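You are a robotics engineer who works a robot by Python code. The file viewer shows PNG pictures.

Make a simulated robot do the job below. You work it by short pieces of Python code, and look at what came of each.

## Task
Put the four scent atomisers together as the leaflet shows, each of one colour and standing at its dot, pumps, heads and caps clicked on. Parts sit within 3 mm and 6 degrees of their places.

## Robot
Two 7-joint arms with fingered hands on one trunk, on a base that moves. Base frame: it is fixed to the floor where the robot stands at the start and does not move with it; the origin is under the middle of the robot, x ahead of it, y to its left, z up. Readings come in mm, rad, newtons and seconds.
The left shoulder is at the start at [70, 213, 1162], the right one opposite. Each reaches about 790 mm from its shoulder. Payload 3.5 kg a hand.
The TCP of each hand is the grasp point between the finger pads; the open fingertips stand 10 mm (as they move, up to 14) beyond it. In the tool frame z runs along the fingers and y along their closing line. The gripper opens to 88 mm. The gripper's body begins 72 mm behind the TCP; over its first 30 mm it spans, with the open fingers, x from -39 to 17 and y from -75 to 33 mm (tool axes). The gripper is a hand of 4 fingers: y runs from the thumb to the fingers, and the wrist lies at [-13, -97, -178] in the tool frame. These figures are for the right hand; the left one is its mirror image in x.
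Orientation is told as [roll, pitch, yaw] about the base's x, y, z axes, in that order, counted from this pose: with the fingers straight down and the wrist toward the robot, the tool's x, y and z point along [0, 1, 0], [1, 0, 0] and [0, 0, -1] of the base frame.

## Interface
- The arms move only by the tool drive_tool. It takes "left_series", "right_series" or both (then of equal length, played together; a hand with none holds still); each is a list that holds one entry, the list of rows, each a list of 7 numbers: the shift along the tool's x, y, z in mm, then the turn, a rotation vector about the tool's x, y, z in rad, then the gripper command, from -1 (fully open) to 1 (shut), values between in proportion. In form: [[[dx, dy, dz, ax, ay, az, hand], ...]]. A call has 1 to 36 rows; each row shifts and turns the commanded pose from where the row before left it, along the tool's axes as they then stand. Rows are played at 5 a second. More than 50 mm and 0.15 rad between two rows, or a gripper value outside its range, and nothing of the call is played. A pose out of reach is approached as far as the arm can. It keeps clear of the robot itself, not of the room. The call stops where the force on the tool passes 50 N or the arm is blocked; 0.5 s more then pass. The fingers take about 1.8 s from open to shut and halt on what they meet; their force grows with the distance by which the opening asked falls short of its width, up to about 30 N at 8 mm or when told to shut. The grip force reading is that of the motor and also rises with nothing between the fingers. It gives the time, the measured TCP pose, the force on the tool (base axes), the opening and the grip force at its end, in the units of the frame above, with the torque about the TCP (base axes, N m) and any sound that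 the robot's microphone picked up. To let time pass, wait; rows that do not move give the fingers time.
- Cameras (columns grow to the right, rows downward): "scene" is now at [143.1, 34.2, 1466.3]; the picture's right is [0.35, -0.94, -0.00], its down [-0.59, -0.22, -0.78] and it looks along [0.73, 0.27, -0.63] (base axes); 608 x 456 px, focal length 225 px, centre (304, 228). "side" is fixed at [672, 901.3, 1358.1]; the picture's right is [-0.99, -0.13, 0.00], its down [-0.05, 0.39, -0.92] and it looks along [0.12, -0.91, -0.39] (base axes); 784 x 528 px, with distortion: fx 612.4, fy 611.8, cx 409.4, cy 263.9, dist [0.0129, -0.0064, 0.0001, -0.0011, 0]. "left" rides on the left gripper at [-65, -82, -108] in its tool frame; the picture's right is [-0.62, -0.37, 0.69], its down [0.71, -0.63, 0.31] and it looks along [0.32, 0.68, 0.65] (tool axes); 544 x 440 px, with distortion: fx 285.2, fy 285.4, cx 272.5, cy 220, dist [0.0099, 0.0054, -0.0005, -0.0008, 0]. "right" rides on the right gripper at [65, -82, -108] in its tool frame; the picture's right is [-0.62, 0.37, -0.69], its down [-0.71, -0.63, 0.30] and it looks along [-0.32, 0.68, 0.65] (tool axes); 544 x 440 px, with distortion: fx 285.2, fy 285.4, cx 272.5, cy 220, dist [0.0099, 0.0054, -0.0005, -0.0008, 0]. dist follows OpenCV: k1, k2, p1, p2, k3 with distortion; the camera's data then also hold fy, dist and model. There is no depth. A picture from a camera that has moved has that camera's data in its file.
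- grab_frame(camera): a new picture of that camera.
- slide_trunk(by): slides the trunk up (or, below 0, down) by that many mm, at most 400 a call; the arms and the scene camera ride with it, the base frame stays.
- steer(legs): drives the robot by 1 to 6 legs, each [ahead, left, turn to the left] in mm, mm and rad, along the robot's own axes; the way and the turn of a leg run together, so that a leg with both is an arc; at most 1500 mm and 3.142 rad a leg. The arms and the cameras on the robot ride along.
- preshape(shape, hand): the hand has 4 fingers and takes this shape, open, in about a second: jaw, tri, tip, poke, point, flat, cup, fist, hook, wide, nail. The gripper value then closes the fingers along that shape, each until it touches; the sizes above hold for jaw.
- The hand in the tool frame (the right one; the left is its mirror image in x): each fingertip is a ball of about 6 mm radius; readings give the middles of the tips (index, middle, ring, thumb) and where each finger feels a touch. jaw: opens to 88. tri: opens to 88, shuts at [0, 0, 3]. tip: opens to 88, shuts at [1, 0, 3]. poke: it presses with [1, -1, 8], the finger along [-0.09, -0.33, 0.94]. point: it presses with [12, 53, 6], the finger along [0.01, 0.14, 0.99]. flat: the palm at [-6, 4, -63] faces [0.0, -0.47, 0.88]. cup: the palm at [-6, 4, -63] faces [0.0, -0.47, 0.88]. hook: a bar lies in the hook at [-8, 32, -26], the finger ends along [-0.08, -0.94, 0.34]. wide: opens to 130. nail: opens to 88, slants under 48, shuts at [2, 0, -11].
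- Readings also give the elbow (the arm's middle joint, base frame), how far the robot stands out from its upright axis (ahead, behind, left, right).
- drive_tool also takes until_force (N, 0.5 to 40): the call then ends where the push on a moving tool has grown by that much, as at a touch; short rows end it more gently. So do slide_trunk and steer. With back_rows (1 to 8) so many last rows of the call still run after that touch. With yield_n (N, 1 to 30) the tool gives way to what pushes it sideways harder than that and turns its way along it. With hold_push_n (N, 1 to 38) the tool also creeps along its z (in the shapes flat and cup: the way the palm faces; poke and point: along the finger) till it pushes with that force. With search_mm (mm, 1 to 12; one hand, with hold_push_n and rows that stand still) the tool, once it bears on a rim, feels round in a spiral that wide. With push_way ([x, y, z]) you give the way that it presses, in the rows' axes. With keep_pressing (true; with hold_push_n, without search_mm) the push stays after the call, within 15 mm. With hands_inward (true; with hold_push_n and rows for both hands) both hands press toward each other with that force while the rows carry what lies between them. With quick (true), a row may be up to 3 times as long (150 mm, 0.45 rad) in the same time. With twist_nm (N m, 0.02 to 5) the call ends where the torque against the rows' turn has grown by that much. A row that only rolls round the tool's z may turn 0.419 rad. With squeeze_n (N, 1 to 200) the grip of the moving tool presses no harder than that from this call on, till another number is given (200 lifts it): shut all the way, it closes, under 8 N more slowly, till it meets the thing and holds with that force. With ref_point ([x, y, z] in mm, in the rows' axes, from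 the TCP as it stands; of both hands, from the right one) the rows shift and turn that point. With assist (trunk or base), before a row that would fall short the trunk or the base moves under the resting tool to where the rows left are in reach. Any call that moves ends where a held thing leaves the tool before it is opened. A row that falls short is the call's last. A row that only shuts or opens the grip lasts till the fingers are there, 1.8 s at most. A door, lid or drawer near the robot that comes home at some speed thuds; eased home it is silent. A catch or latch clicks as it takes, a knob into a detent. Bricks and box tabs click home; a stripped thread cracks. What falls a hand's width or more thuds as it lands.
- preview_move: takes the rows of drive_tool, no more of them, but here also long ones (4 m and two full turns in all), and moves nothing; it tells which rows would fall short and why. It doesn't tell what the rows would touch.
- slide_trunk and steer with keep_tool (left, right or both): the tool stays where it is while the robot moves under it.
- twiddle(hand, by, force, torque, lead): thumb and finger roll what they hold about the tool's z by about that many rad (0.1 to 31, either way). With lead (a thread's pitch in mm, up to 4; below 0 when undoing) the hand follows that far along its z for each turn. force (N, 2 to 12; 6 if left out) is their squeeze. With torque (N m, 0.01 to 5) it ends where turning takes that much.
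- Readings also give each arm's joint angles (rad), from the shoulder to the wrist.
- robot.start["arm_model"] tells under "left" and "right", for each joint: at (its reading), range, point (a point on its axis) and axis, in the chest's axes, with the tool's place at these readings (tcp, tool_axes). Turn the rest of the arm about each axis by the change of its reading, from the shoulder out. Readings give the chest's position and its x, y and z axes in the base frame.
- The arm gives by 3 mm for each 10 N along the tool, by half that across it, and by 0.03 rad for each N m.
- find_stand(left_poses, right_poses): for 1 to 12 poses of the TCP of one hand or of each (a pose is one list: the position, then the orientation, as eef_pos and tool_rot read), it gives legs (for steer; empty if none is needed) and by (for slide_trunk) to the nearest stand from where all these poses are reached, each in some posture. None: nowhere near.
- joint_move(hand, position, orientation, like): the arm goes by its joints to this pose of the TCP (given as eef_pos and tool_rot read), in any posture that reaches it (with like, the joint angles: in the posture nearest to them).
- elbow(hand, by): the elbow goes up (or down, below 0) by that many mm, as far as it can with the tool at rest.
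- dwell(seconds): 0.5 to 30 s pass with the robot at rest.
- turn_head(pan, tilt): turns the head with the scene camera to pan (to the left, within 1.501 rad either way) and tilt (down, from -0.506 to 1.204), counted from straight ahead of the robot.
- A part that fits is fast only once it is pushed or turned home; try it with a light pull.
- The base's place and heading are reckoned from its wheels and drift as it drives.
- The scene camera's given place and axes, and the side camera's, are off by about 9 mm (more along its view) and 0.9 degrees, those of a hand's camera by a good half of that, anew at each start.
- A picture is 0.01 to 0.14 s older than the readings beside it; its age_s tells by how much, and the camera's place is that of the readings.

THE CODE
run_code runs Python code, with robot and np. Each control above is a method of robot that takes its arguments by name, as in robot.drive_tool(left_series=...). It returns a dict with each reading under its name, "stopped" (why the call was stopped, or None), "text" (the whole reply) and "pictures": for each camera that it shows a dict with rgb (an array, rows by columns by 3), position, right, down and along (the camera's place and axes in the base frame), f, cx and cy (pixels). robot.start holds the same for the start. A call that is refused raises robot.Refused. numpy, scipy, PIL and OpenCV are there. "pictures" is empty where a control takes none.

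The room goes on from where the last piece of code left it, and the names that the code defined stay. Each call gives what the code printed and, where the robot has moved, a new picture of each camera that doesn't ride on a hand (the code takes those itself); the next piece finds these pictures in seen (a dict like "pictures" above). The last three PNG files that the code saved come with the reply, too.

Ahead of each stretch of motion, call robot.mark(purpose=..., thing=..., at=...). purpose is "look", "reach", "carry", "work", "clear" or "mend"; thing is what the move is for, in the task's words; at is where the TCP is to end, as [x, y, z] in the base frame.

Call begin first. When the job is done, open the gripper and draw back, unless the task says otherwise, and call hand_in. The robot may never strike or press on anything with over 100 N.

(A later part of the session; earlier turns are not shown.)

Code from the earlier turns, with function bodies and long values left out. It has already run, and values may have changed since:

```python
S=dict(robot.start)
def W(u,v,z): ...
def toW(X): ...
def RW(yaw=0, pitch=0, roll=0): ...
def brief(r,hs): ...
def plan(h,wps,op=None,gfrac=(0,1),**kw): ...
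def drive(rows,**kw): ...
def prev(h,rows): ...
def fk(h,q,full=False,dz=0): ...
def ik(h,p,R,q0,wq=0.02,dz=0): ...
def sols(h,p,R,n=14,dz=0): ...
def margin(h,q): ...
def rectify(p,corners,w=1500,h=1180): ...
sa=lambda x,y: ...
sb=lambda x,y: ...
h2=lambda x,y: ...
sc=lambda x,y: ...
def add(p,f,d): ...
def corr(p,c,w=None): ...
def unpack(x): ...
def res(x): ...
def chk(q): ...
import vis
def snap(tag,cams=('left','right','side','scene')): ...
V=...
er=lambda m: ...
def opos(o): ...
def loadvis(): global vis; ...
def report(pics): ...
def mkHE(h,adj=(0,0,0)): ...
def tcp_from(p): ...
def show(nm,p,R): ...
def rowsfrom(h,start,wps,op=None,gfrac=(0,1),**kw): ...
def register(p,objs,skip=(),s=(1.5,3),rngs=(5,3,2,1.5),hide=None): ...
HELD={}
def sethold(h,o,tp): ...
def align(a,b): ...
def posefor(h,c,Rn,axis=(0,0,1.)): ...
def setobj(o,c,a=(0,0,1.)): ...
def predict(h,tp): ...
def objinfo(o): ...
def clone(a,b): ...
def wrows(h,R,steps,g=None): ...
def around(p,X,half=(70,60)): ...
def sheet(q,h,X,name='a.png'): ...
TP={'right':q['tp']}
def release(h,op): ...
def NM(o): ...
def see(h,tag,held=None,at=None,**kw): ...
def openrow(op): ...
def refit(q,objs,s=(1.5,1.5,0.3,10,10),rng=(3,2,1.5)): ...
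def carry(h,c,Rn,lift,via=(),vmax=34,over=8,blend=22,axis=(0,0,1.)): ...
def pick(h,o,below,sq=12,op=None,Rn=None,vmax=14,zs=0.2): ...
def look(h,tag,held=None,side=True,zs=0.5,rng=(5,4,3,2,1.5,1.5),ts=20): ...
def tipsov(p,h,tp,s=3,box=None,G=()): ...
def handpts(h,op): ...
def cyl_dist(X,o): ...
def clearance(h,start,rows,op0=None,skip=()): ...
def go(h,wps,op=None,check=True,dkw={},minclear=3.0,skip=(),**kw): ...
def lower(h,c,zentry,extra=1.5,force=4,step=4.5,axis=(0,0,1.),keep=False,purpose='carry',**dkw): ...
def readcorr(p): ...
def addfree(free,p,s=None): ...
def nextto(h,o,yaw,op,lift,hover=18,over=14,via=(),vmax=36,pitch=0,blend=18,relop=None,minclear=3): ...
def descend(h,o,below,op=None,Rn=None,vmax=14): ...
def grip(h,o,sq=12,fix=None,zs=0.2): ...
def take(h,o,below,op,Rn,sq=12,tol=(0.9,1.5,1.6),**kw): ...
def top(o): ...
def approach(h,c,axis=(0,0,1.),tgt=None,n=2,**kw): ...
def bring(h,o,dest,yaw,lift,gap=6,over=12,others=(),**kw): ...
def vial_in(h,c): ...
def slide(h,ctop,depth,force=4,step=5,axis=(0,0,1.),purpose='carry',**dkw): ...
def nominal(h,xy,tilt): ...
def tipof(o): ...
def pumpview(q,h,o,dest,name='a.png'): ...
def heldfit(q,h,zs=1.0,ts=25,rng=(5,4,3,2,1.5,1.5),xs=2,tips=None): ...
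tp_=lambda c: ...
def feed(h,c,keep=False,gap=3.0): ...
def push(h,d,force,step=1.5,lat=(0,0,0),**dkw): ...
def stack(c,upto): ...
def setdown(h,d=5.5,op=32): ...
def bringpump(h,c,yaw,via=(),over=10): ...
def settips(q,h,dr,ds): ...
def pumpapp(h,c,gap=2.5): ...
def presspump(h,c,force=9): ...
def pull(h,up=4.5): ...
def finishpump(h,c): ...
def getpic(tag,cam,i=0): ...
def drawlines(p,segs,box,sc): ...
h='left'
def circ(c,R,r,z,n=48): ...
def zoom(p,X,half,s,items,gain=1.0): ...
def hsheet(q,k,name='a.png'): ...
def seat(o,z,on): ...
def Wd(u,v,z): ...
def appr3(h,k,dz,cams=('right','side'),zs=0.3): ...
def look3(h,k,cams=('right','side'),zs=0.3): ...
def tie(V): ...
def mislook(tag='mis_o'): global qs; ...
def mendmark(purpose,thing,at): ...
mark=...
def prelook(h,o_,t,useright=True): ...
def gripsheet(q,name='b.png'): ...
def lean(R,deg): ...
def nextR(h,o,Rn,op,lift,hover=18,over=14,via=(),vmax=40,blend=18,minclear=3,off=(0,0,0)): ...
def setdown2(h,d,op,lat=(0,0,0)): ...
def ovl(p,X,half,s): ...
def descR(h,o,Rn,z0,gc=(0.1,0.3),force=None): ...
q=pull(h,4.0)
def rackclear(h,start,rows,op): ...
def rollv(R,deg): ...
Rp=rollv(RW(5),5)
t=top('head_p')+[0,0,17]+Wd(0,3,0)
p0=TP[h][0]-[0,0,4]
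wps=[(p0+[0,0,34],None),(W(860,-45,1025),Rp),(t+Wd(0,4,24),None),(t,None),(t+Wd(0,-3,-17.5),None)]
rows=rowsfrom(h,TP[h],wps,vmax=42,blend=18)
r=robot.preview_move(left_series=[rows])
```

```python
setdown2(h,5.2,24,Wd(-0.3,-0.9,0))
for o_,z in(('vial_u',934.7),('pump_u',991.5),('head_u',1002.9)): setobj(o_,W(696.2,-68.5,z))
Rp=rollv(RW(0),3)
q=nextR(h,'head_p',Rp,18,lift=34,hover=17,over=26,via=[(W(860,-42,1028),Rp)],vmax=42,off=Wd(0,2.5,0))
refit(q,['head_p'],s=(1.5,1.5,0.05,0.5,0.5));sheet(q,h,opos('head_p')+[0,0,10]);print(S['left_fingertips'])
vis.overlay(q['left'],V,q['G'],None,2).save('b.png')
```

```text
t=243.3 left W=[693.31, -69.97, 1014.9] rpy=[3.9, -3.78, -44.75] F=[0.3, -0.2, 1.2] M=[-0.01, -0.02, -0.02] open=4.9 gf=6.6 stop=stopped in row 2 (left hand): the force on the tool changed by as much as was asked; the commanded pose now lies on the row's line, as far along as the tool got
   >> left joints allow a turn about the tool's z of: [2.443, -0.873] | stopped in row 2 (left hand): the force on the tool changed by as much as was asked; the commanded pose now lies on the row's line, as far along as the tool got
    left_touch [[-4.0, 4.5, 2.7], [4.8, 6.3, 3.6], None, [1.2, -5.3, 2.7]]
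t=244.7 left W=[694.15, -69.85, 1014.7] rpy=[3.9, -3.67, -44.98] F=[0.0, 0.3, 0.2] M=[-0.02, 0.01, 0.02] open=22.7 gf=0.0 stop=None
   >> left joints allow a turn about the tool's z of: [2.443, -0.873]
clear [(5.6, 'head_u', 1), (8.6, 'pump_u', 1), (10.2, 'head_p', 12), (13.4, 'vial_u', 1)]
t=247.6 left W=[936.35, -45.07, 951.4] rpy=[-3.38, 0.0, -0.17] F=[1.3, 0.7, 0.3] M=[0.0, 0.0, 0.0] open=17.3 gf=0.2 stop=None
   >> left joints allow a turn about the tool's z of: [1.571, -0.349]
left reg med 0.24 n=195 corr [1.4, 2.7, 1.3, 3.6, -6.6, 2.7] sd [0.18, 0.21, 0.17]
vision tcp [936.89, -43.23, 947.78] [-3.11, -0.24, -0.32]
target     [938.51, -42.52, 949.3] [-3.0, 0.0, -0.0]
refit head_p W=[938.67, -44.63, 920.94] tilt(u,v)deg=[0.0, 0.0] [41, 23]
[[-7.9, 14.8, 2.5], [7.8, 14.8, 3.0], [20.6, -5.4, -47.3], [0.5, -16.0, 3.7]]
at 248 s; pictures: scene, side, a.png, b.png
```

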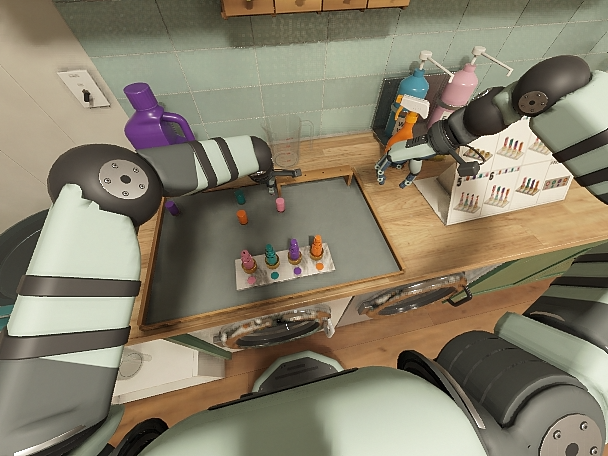

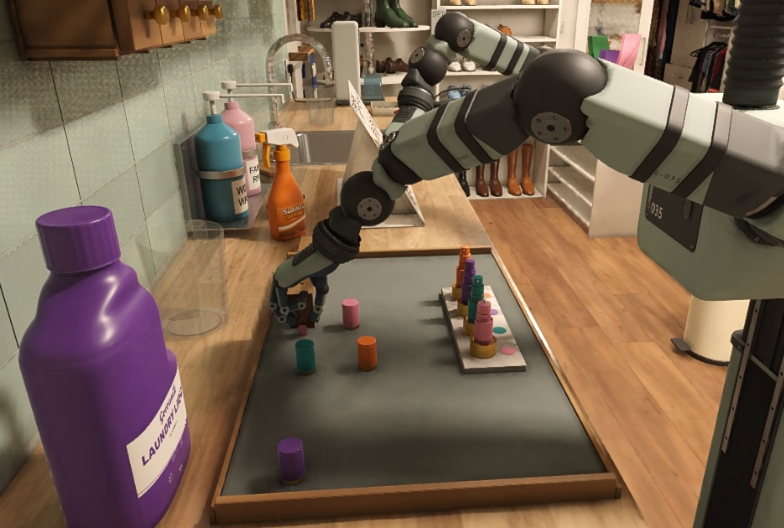

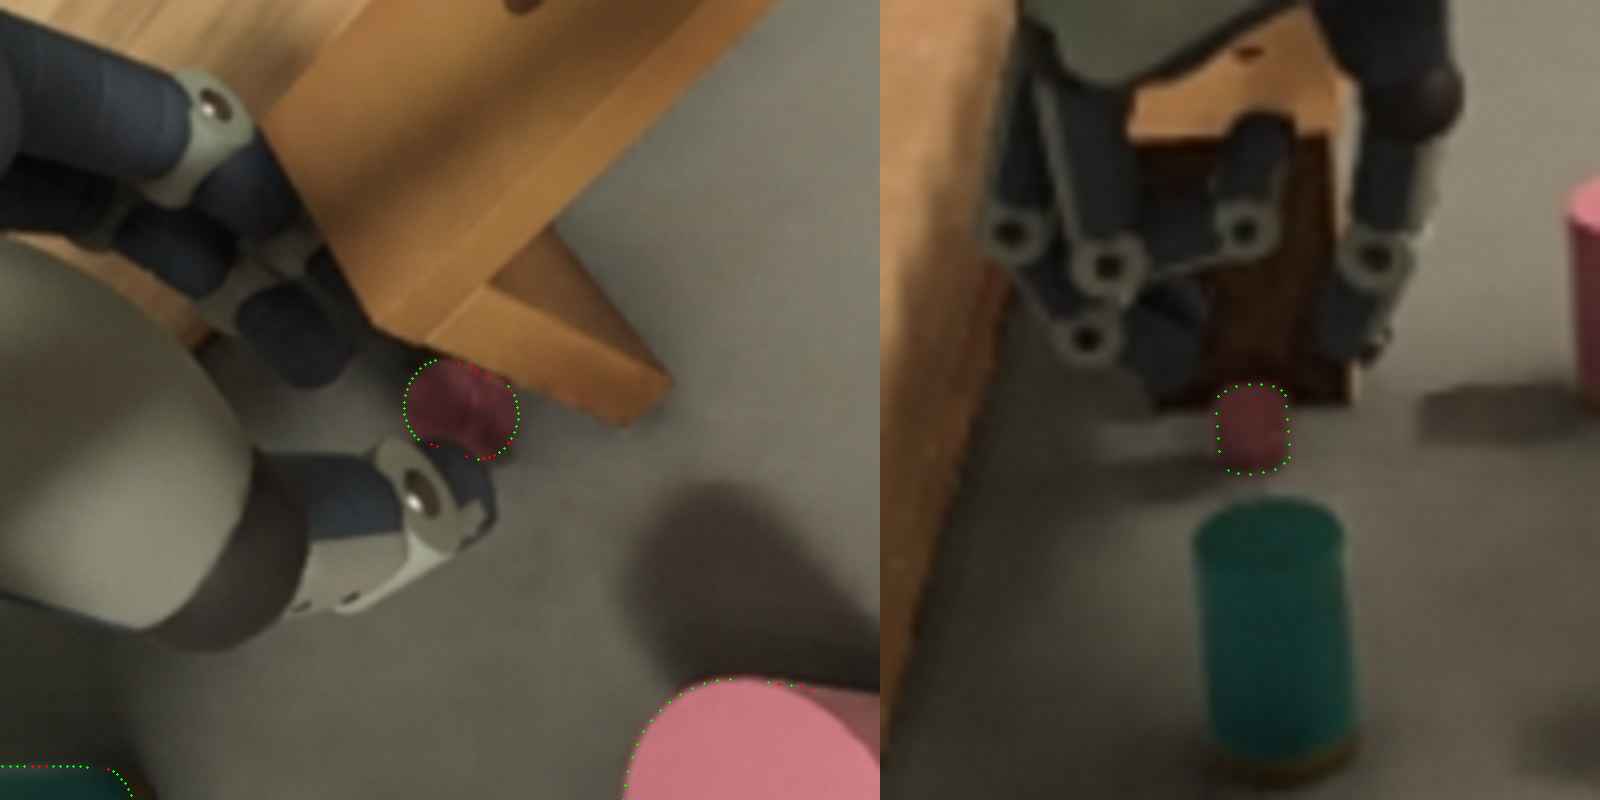

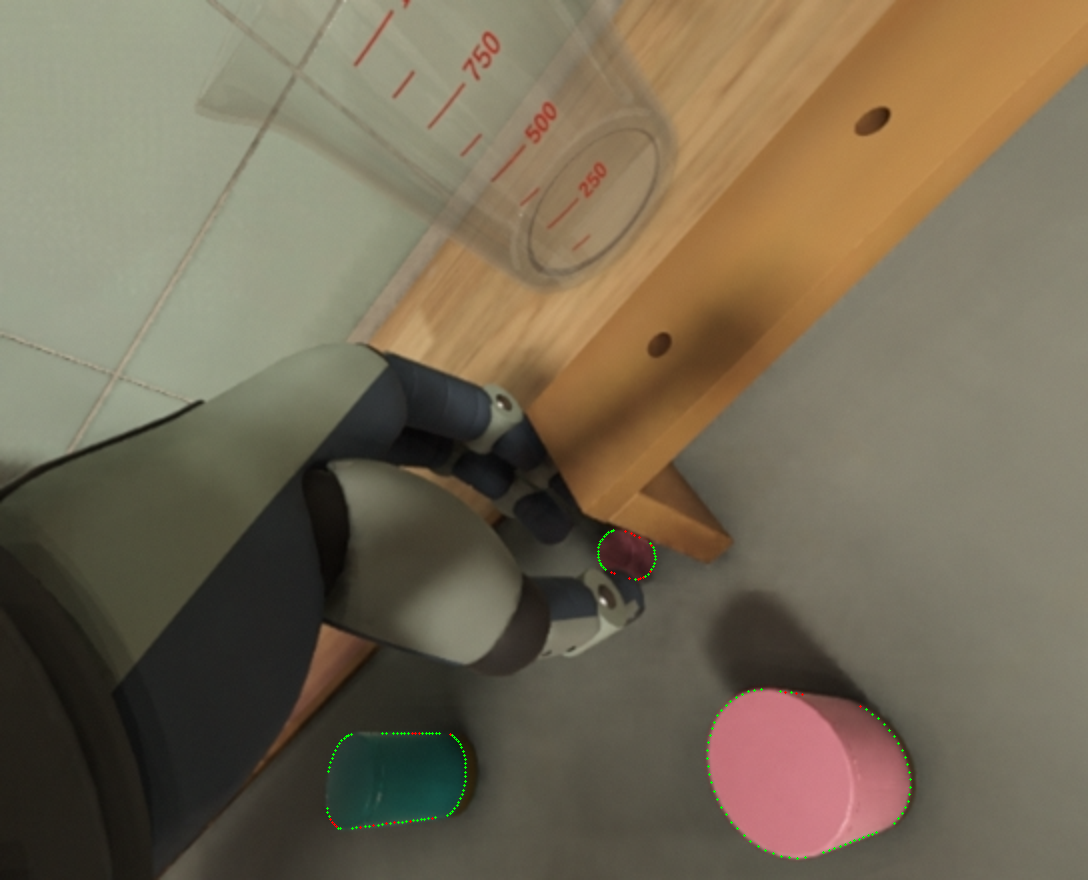

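```python
q,e=descR(h,'head_p',Rp,931.7,force=2.5);gripsheet(q)
print(np.round(TP[h][1].T@(opos('head_p')+[0,0,8]-TP[h][0]),2))
```

```text
t=248.7 left W=[938.81, -46.45, 935.0] rpy=[-3.32, 0.06, 0.34] F=[-0.5, -0.5, -0.1] M=[0.02, -0.01, 0.02] open=17.3 gf=0.0 stop=None
   >> left joints allow a turn about the tool's z of: [1.396, -0.349]
left reg med 0.15 n=147 corr [0.5, 2.8, 0.4, 2.5, -3.4, 2.3] sd [0.15, 0.21, 0.19]
vision tcp [938.64, -45.09, 932.37] [-3.1, -0.09, 0.01]
left to go (tool) [0.57, -0.26, 0.64] [[-7.9, 14.8, 2.5], [7.8, 14.8, 3.0], [20.6, -5.4, -47.3], [0.5, -16.0, 3.7]]
[0.7 0.  3.4]
at 249 s; pictures: scene, side, b.png
```

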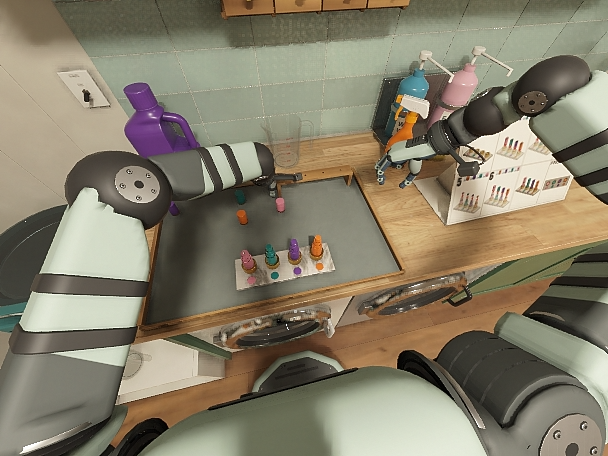

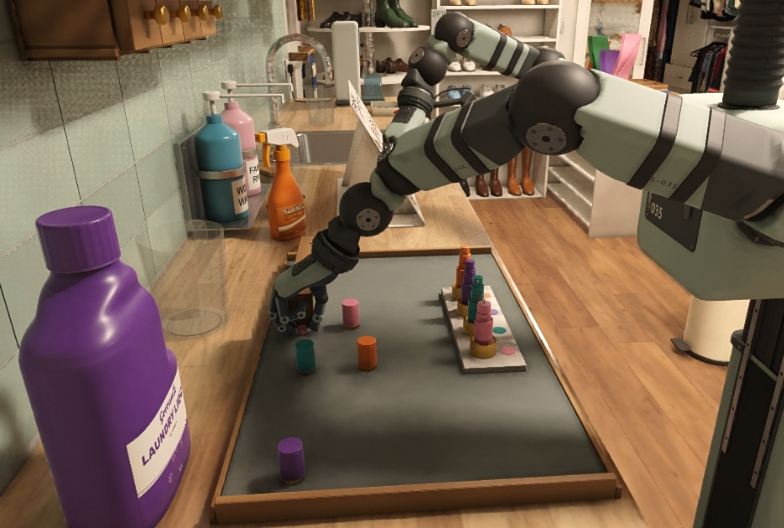

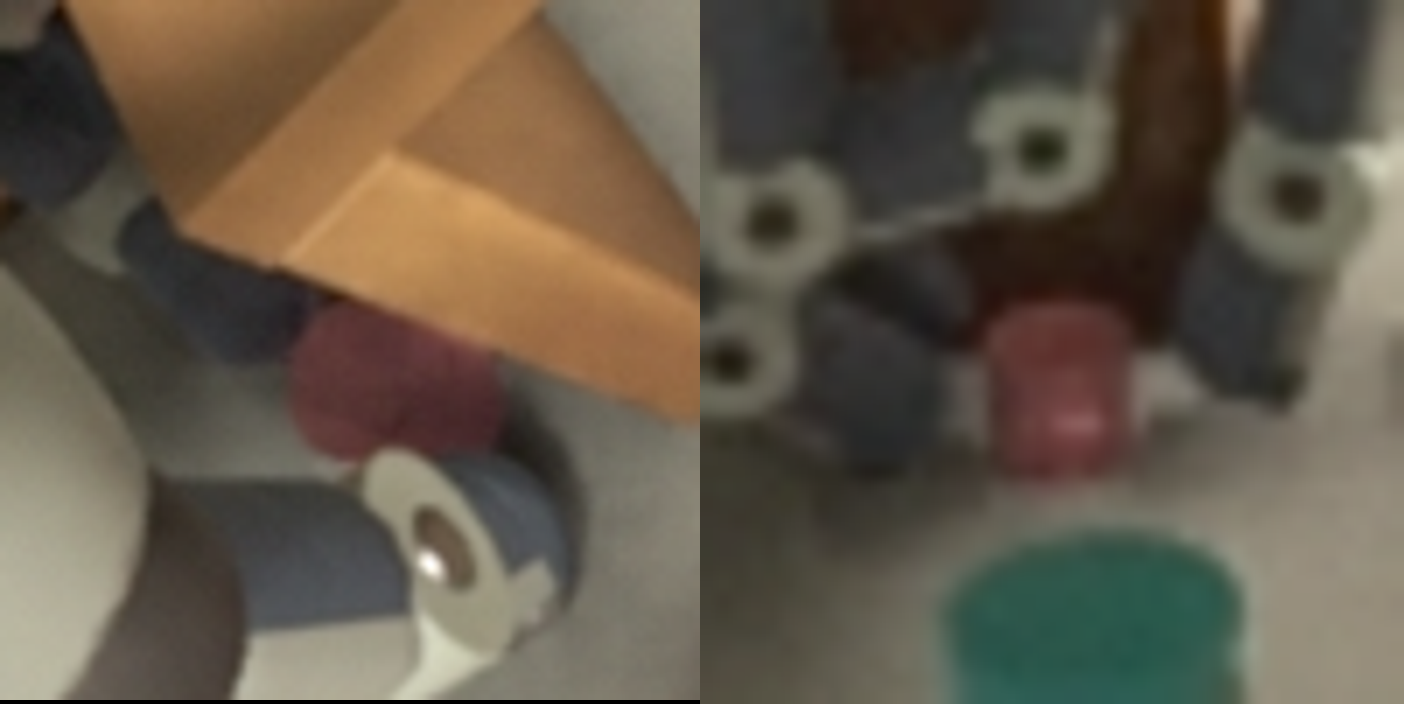

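```python
q=grip(h,'head_p',7,fix=[0.8,-0.1,0.7]);gripsheet(q)
```

```text
t=250.6 left W=[938.16, -44.35, 933.9] rpy=[-3.32, 0.06, 0.34] F=[-0.1, -0.4, 0.3] M=[0.0, 0.01, 0.02] open=6.2 gf=6.1 stop=None
   >> left joints allow a turn about the tool's z of: [1.396, -0.349]
    left_touch [[-3.9, 5.5, 4.0], [4.6, 7.0, 3.2], None, [-0.2, -4.4, 3.3]]
left reg med 0.14 n=118 corr [1.4, 2.0, 0.9, 3.0, -4.2, 3.1] sd [0.15, 0.22, 0.22]
vision tcp [938.37, -43.74, 931.01] [-3.12, -0.06, 0.01]
moved [0.9, 0.5, 0.04] head_p W=[939.57, -44.13, 920.99] tilt(u,v)deg=[0.09, 0.05] [[-6.6, 8.8, 4.2], [7.5, 10.8, 3.0], [20.7, -6.1, -51.2], [-0.3, -9.9, 1.8]]
held head_p origin in tool [0.15, 1.19, 10.03] tilt deg [-3.07, 0.15]
at 251 s; pictures: scene, side, b.png
```

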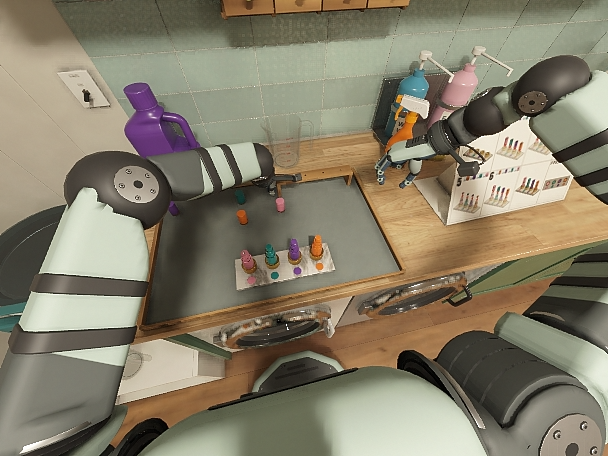

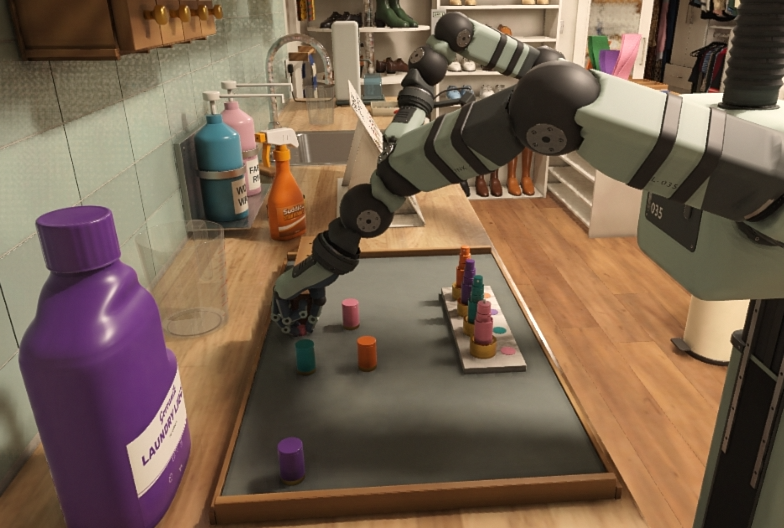

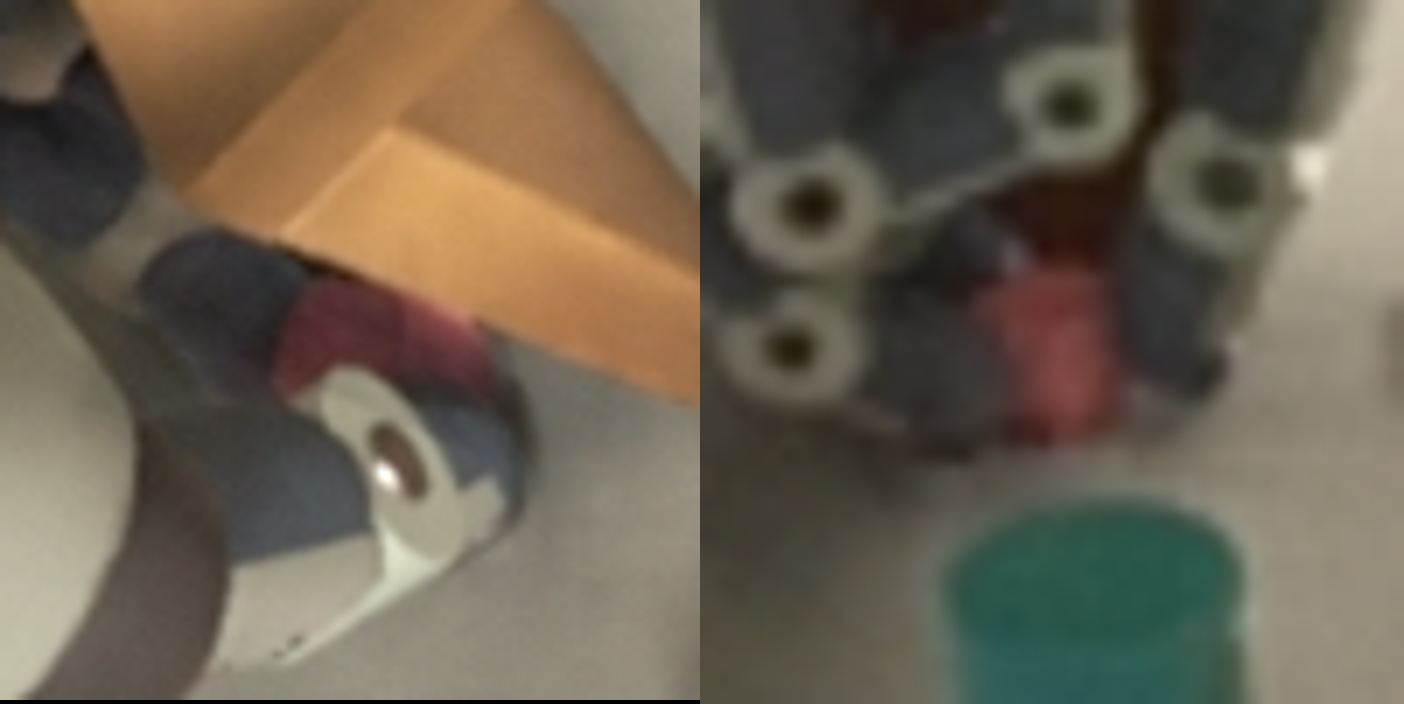

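```python
HELD[h]['c'][:2]=[0.3,0.6]
q=bring(h,'head_p','pump_p',-45,lift=72,gap=12,over=18,via=[(W(890,-22,1022),None)])
print(S['left_fingertips']);hsheet(q,'p','b.png')
```

```text
clear [(7.2, 'pump_p', 12), (16.2, 'vial_p', 12), (31.8, 'head_t', 12), (32.3, 'cap_p', 1)]
t=253.5 left W=[696.32, 41.91, 1030.0] rpy=[-3.21, 0.29, -44.98] F=[0.6, 0.3, 0.9] M=[0.0, -0.03, 0.02] open=5.9 gf=6.9 stop=None
   >> left joints allow a turn about the tool's z of: [2.793, -2.094]
    left_touch [[-3.5, 5.2, 3.0], [4.0, 6.4, 2.9], None, [-0.2, -4.8, 2.7]]
target     [696.72, 42.76, 1024.83] [-3.07, -0.15, -45.0]
left reg med 0.23 n=721 corr [-1.7, 1.5, -0.3, 0.9, 1.6, -0.7] sd [0.27, 0.25, 0.16]
vision tcp [698.15, 42.7, 1027.43] [-3.27, 0.44, -45.07]
pred head_p W=[698.33, 42.14, 1017.39] tilt(u,v)deg=[0.56, -0.27]
fit  head_p W=[698.45, 41.29, 1016.98] tilt(u,v)deg=[0.81, 0.22] med 0.31 [33, 17] sd [0.3, 0.16, 0.28, 18.19, 19.65]
off target [1.46, -0.86, 2.18]
refit pump_p W=[697.22, 42.03, 991.48] tilt(u,v)deg=[0.01, -0.01] [26, 18]
fit  head_p W=[698.52, 41.26, 1016.98] tilt(u,v)deg=[0.84, 0.19] med 0.34 [33, 19] sd [0.3, 0.16, 0.28, 18.18, 19.66]
off [1.3, -0.77, 14.2]
[[-7.6, 9.0, 3.1], [6.9, 9.5, 3.6], [20.6, -2.6, -54.8], [-0.3, -9.9, 1.8]]
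at 253 s; pictures: scene, side, a.png, b.png
```

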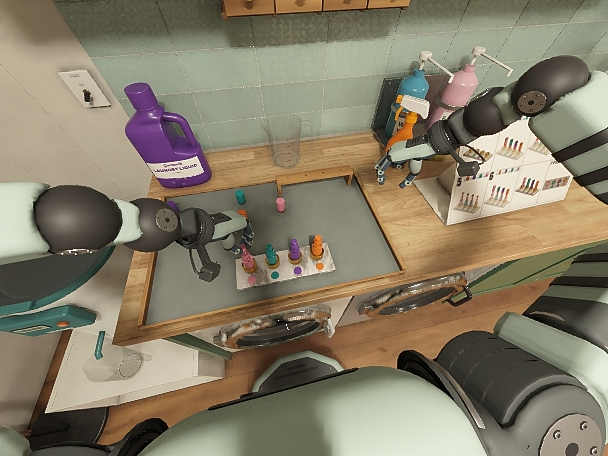

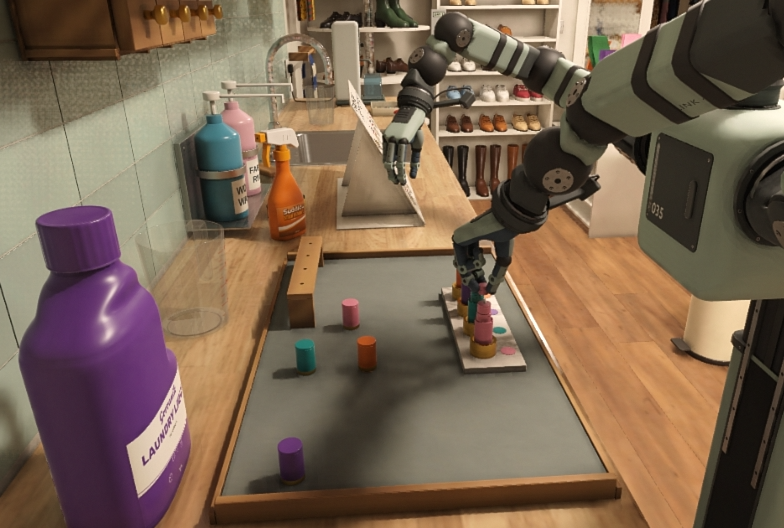

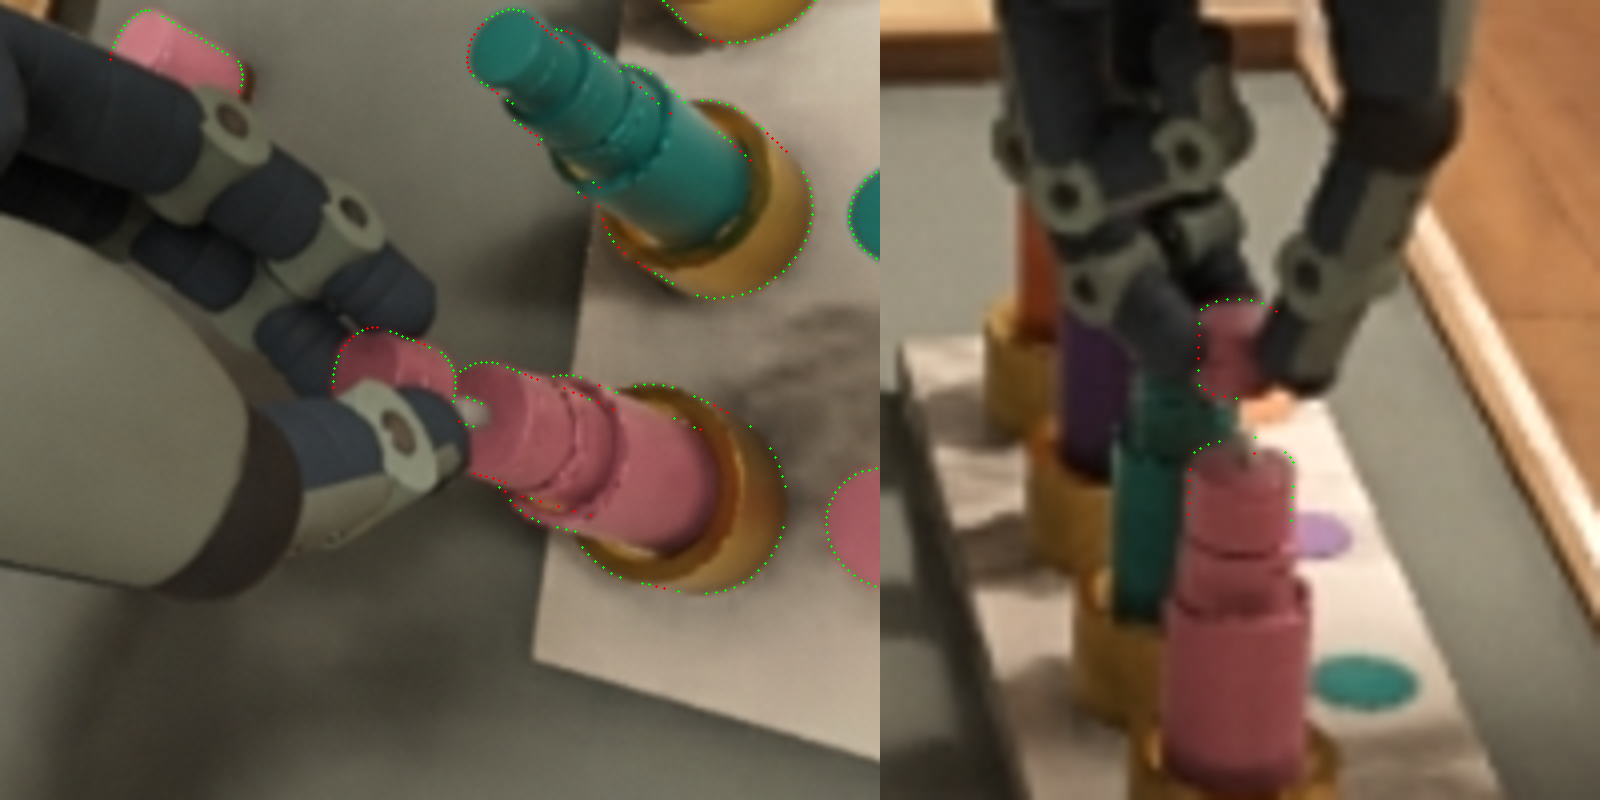

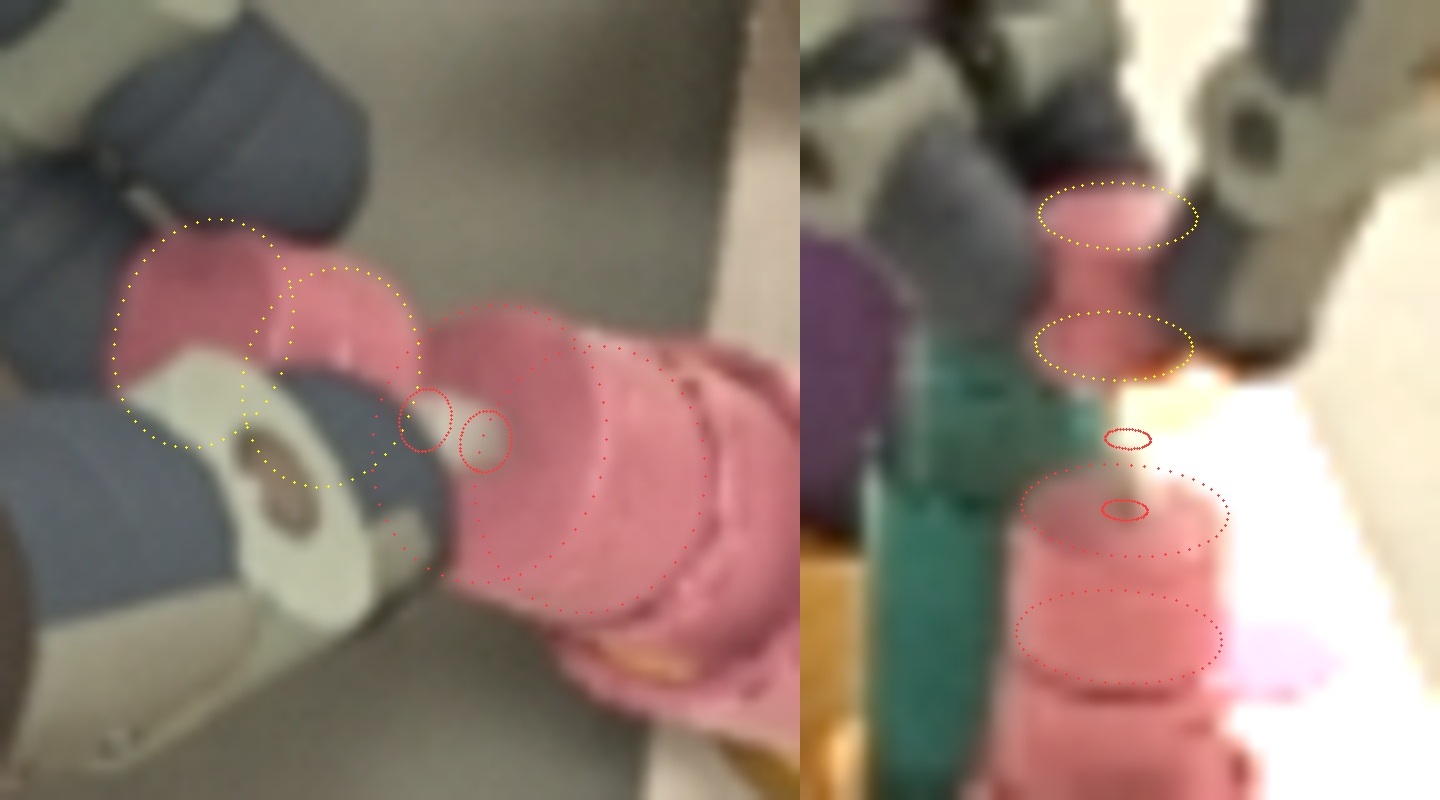

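```python
q=approach(h,top('pump_p')+[0,0,7.8],zs=0.3,ts=10)
hsheet(q,'p');print(S['left_fingertips'])
```

```text
held head_p origin in tool [-0.16, 1.32, 10.52] tilt deg [-2.55, -0.01]
t=254.3 left W=[695.9, 42.32, 1023.9] rpy=[-2.64, -0.57, -44.75] F=[0.5, 0.0, 0.6] M=[0.02, 0.01, 0.03] open=5.9 gf=6.5 stop=None
   >> left joints allow a turn about the tool's z of: [2.793, -2.094]
    left_touch [[-4.0, 5.9, 2.6], [4.0, 6.5, 4.5], None, [-0.8, -4.7, 3.1]]
left reg med 0.24 n=727 corr [-0.7, 2.4, -0.2, -0.6, 2.3, -1.0] sd [0.26, 0.24, 0.15]
vision tcp [696.93, 43.21, 1021.51] [-2.75, -0.28, -45.03]
pred head_p W=[697.43, 41.77, 1011.01] tilt(u,v)deg=[-0.06, 0.35]
fit  head_p W=[697.56, 41.71, 1010.87] tilt(u,v)deg=[0.01, 0.48] med 0.34 [33, 19] sd [0.26, 0.14, 0.22, 9.76, 9.96]
off target [0.34, -0.32, 0.3]
[[-7.6, 9.0, 3.1], [6.9, 9.5, 3.6], [20.6, -2.6, -54.8], [-0.3, -9.9, 1.8]]
at 254 s; pictures: scene, side, a.png
```

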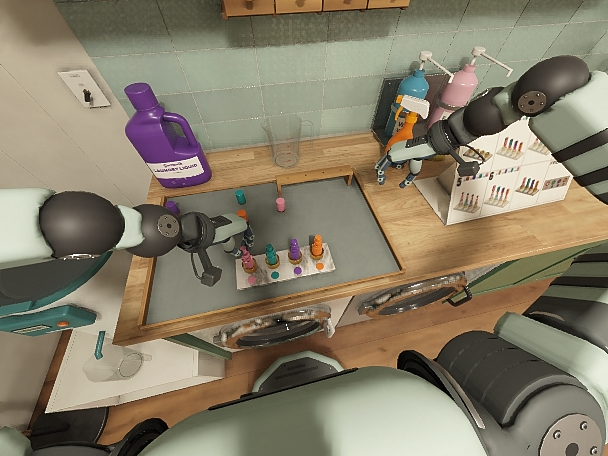

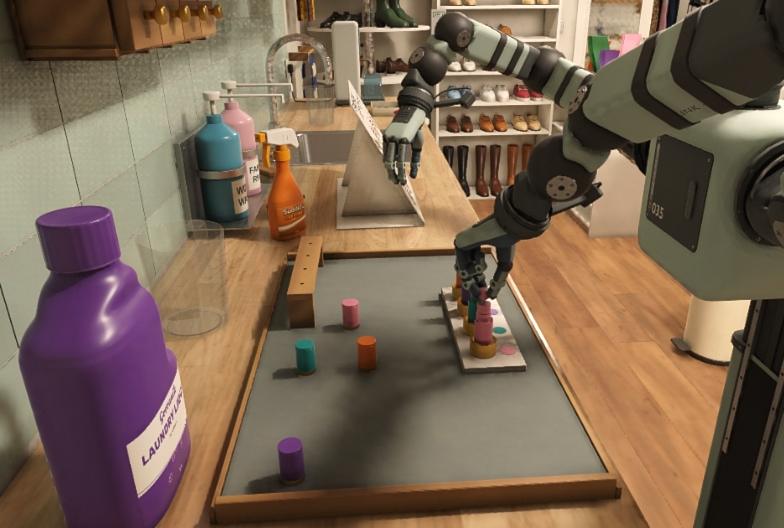

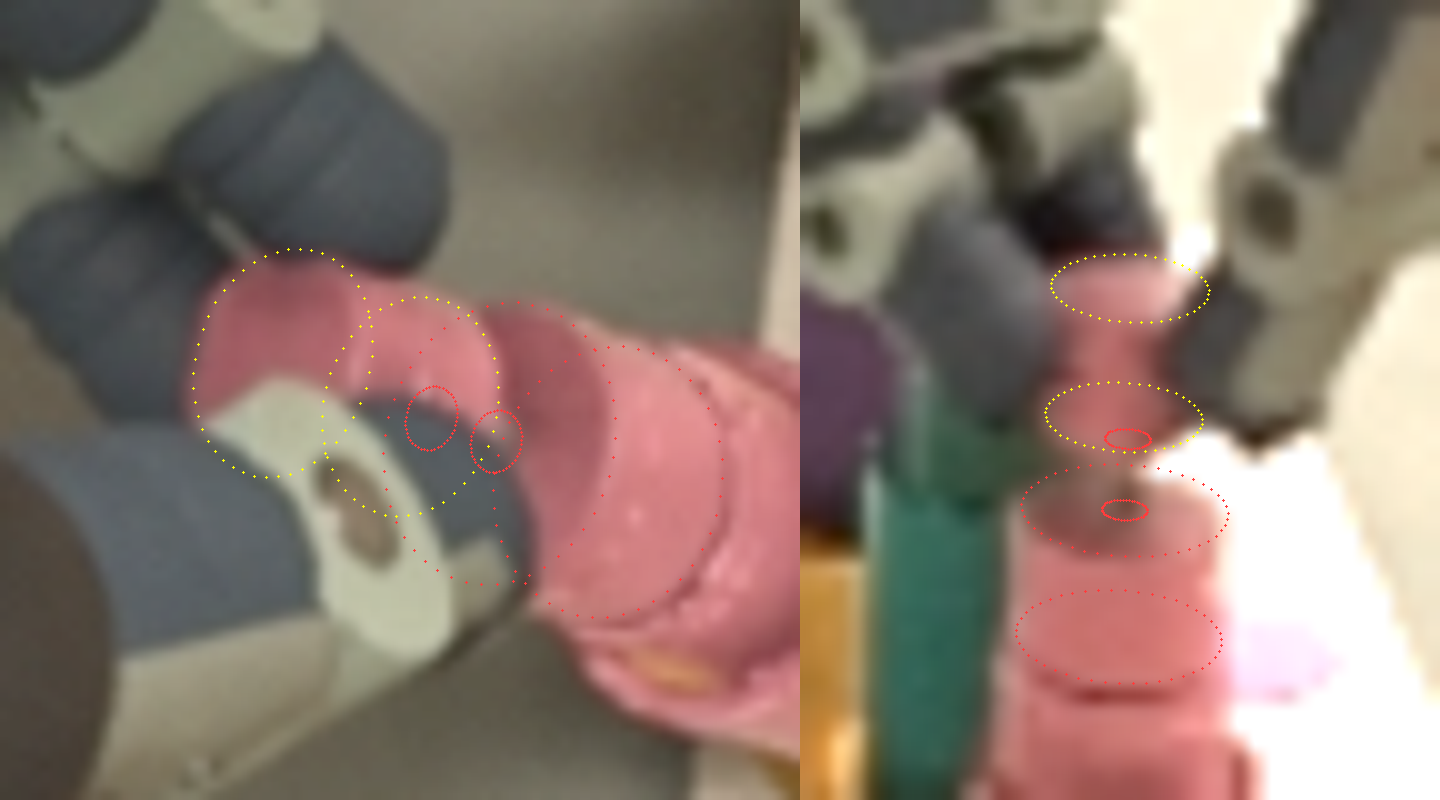

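```python
mark('work',NM('head_p'),TP[h][0]-[0,0,8.1])
r=push(h,10.8,8,step=1.4,lat=Wd(-0.25,0.3,0))
q=see(h,'push_head_p','head_p',zs=1.0,ts=10);print('above collar',np.round(toW(opos('head_p')-top('pump_p')),2).tolist());hsheet(q,'p');print(S['left_fingertips'])
```

```text
t=256.5 left W=[694.99, 41.49, 1014.8] rpy=[-2.64, -0.52, -44.92] F=[-0.4, 0.2, 5.1] M=[0.01, 0.0, -0.02] open=5.7 gf=7.0 stop=None
   >> left joints allow a turn about the tool's z of: [2.793, -2.094] | heard: snap
    left_touch [[-4.7, 5.6, 2.8], [4.6, 7.5, 3.4], None, [-0.6, -3.8, 3.0]]
left reg med 0.25 n=730 corr [-1.7, 1.7, -0.9, 0.2, 3.7, -0.6] sd [0.27, 0.24, 0.15]
vision tcp [696.41, 42.46, 1013.26] [-2.79, -0.44, -45.06]
pred head_p W=[696.92, 40.99, 1002.77] tilt(u,v)deg=[-0.14, 0.5]
fit  head_p W=[697.8, 40.79, 1003.61] tilt(u,v)deg=[-0.08, 0.54] med 0.20 [35, 19] sd [0.3, 0.12, 0.29, 9.54, 9.96]
above collar [0.57, -1.24, 0.83]
[[-7.8, 8.2, 2.9], [8.0, 9.4, 2.7], [20.6, -2.6, -54.8], [-0.3, -9.9, 1.8]]
at 257 s; pictures: scene, side, a.png
```

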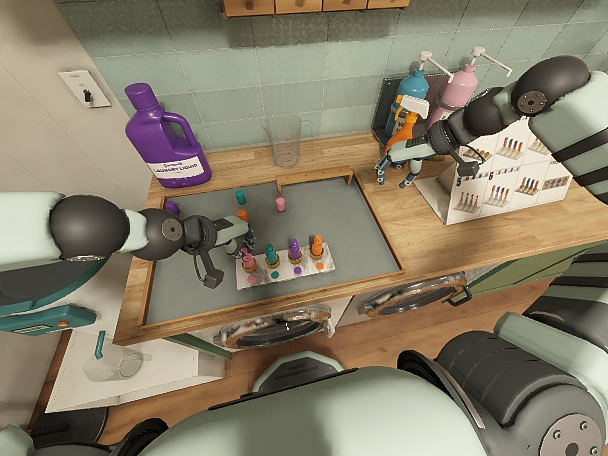

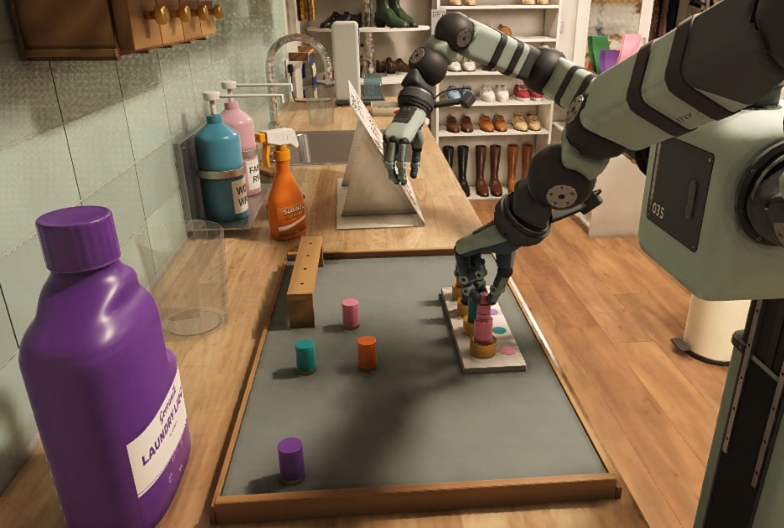

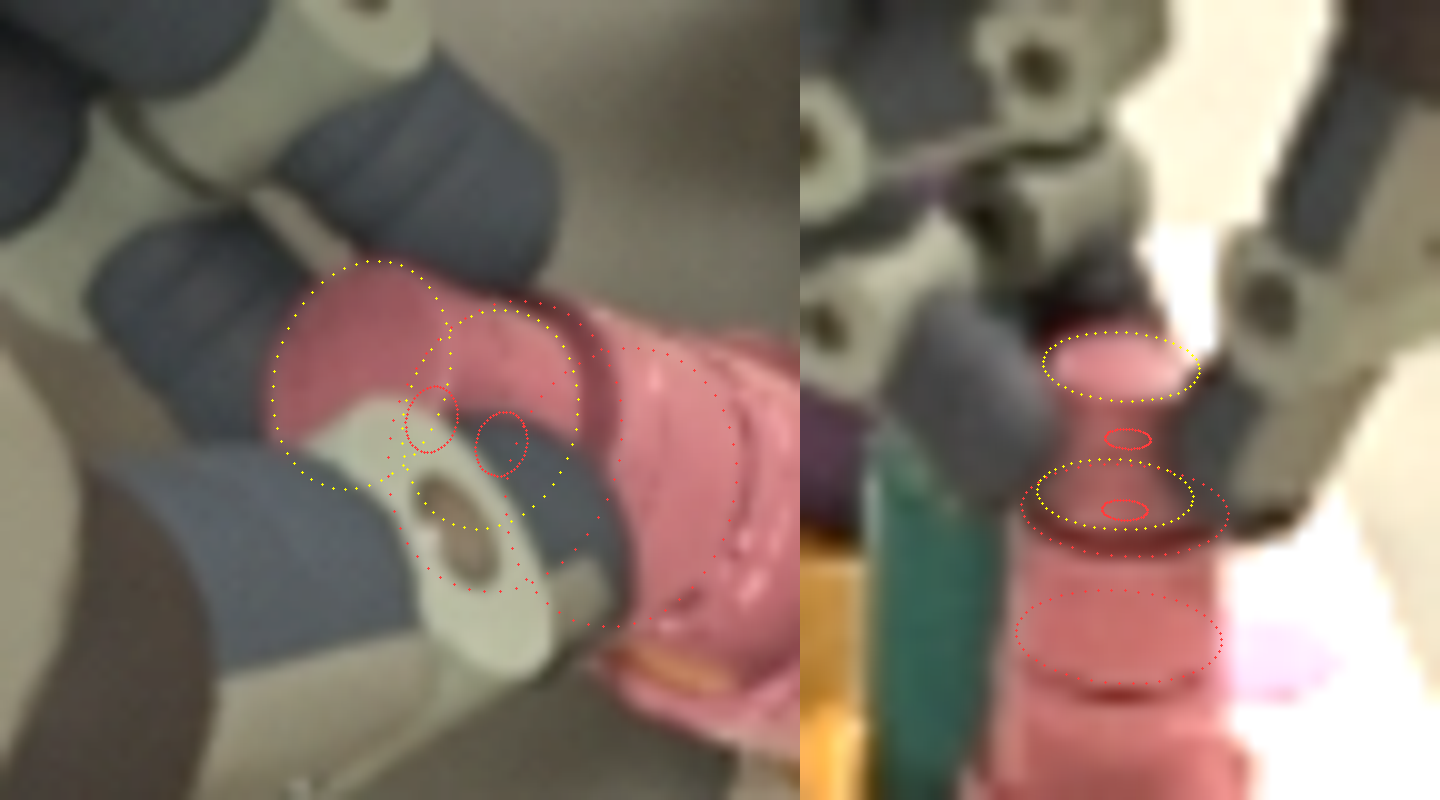

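```python
def pull2(h,up=4.0,lat=(0,0,0),zs=0.8):
    o=HELD[h]['o'];f=max(S[h+'_ft_force'][2],0);d=up+0.55*f;l=np.array(lat,float)
    mark('work',NM(o),TP[h][0]+[0,0,up]+l);drive({h:wrows(h,TP[h][1],[l+[0,0,d*0.4],[0,0,d*0.6]])})
    q=see(h,'pull_'+o,o,ts=10,zs=zs);q['G']=[];sheet(q,h,top('sleeve_'+o[-1])+[0,0,18],'b.png');return q
sethold(h,'head_p',TP[h]);HELD[h]['c'][2]=10.3
q=pull2(h,4.0,Wd(-0.5,1.3,0));hsheet(q,'p')
```

```text
held head_p origin in tool [0.28, 2.09, 9.67] tilt deg [-2.47, 0.0]
t=257.3 left W=[693.97, 42.85, 1019.1] rpy=[-2.52, -0.34, -44.86] F=[-0.1, 0.5, 0.7] M=[0.01, 0.04, 0.0] open=5.0 gf=6.6 stop=None
   >> left joints allow a turn about the tool's z of: [2.793, -2.094]
    left_touch [[-5.1, 6.5, 2.8], [4.3, 7.2, 4.5], None, [0.2, -3.7, 3.0]]
left reg med 0.24 n=730 corr [-0.2, 2.6, -0.8, 0.1, 3.5, 0.4] sd [0.25, 0.24, 0.15]
vision tcp [695.59, 44.42, 1016.3] [-2.74, -0.26, -45.03]
pred head_p W=[696.94, 42.75, 1006.0] tilt(u,v)deg=[-0.0, 0.37]
fit  head_p W=[696.82, 42.54, 1005.86] tilt(u,v)deg=[0.06, 0.45] med 0.31 [33, 16] sd [0.35, 0.14, 0.33, 9.73, 9.97]
at 257 s; pictures: scene, side, b.png, a.png
```

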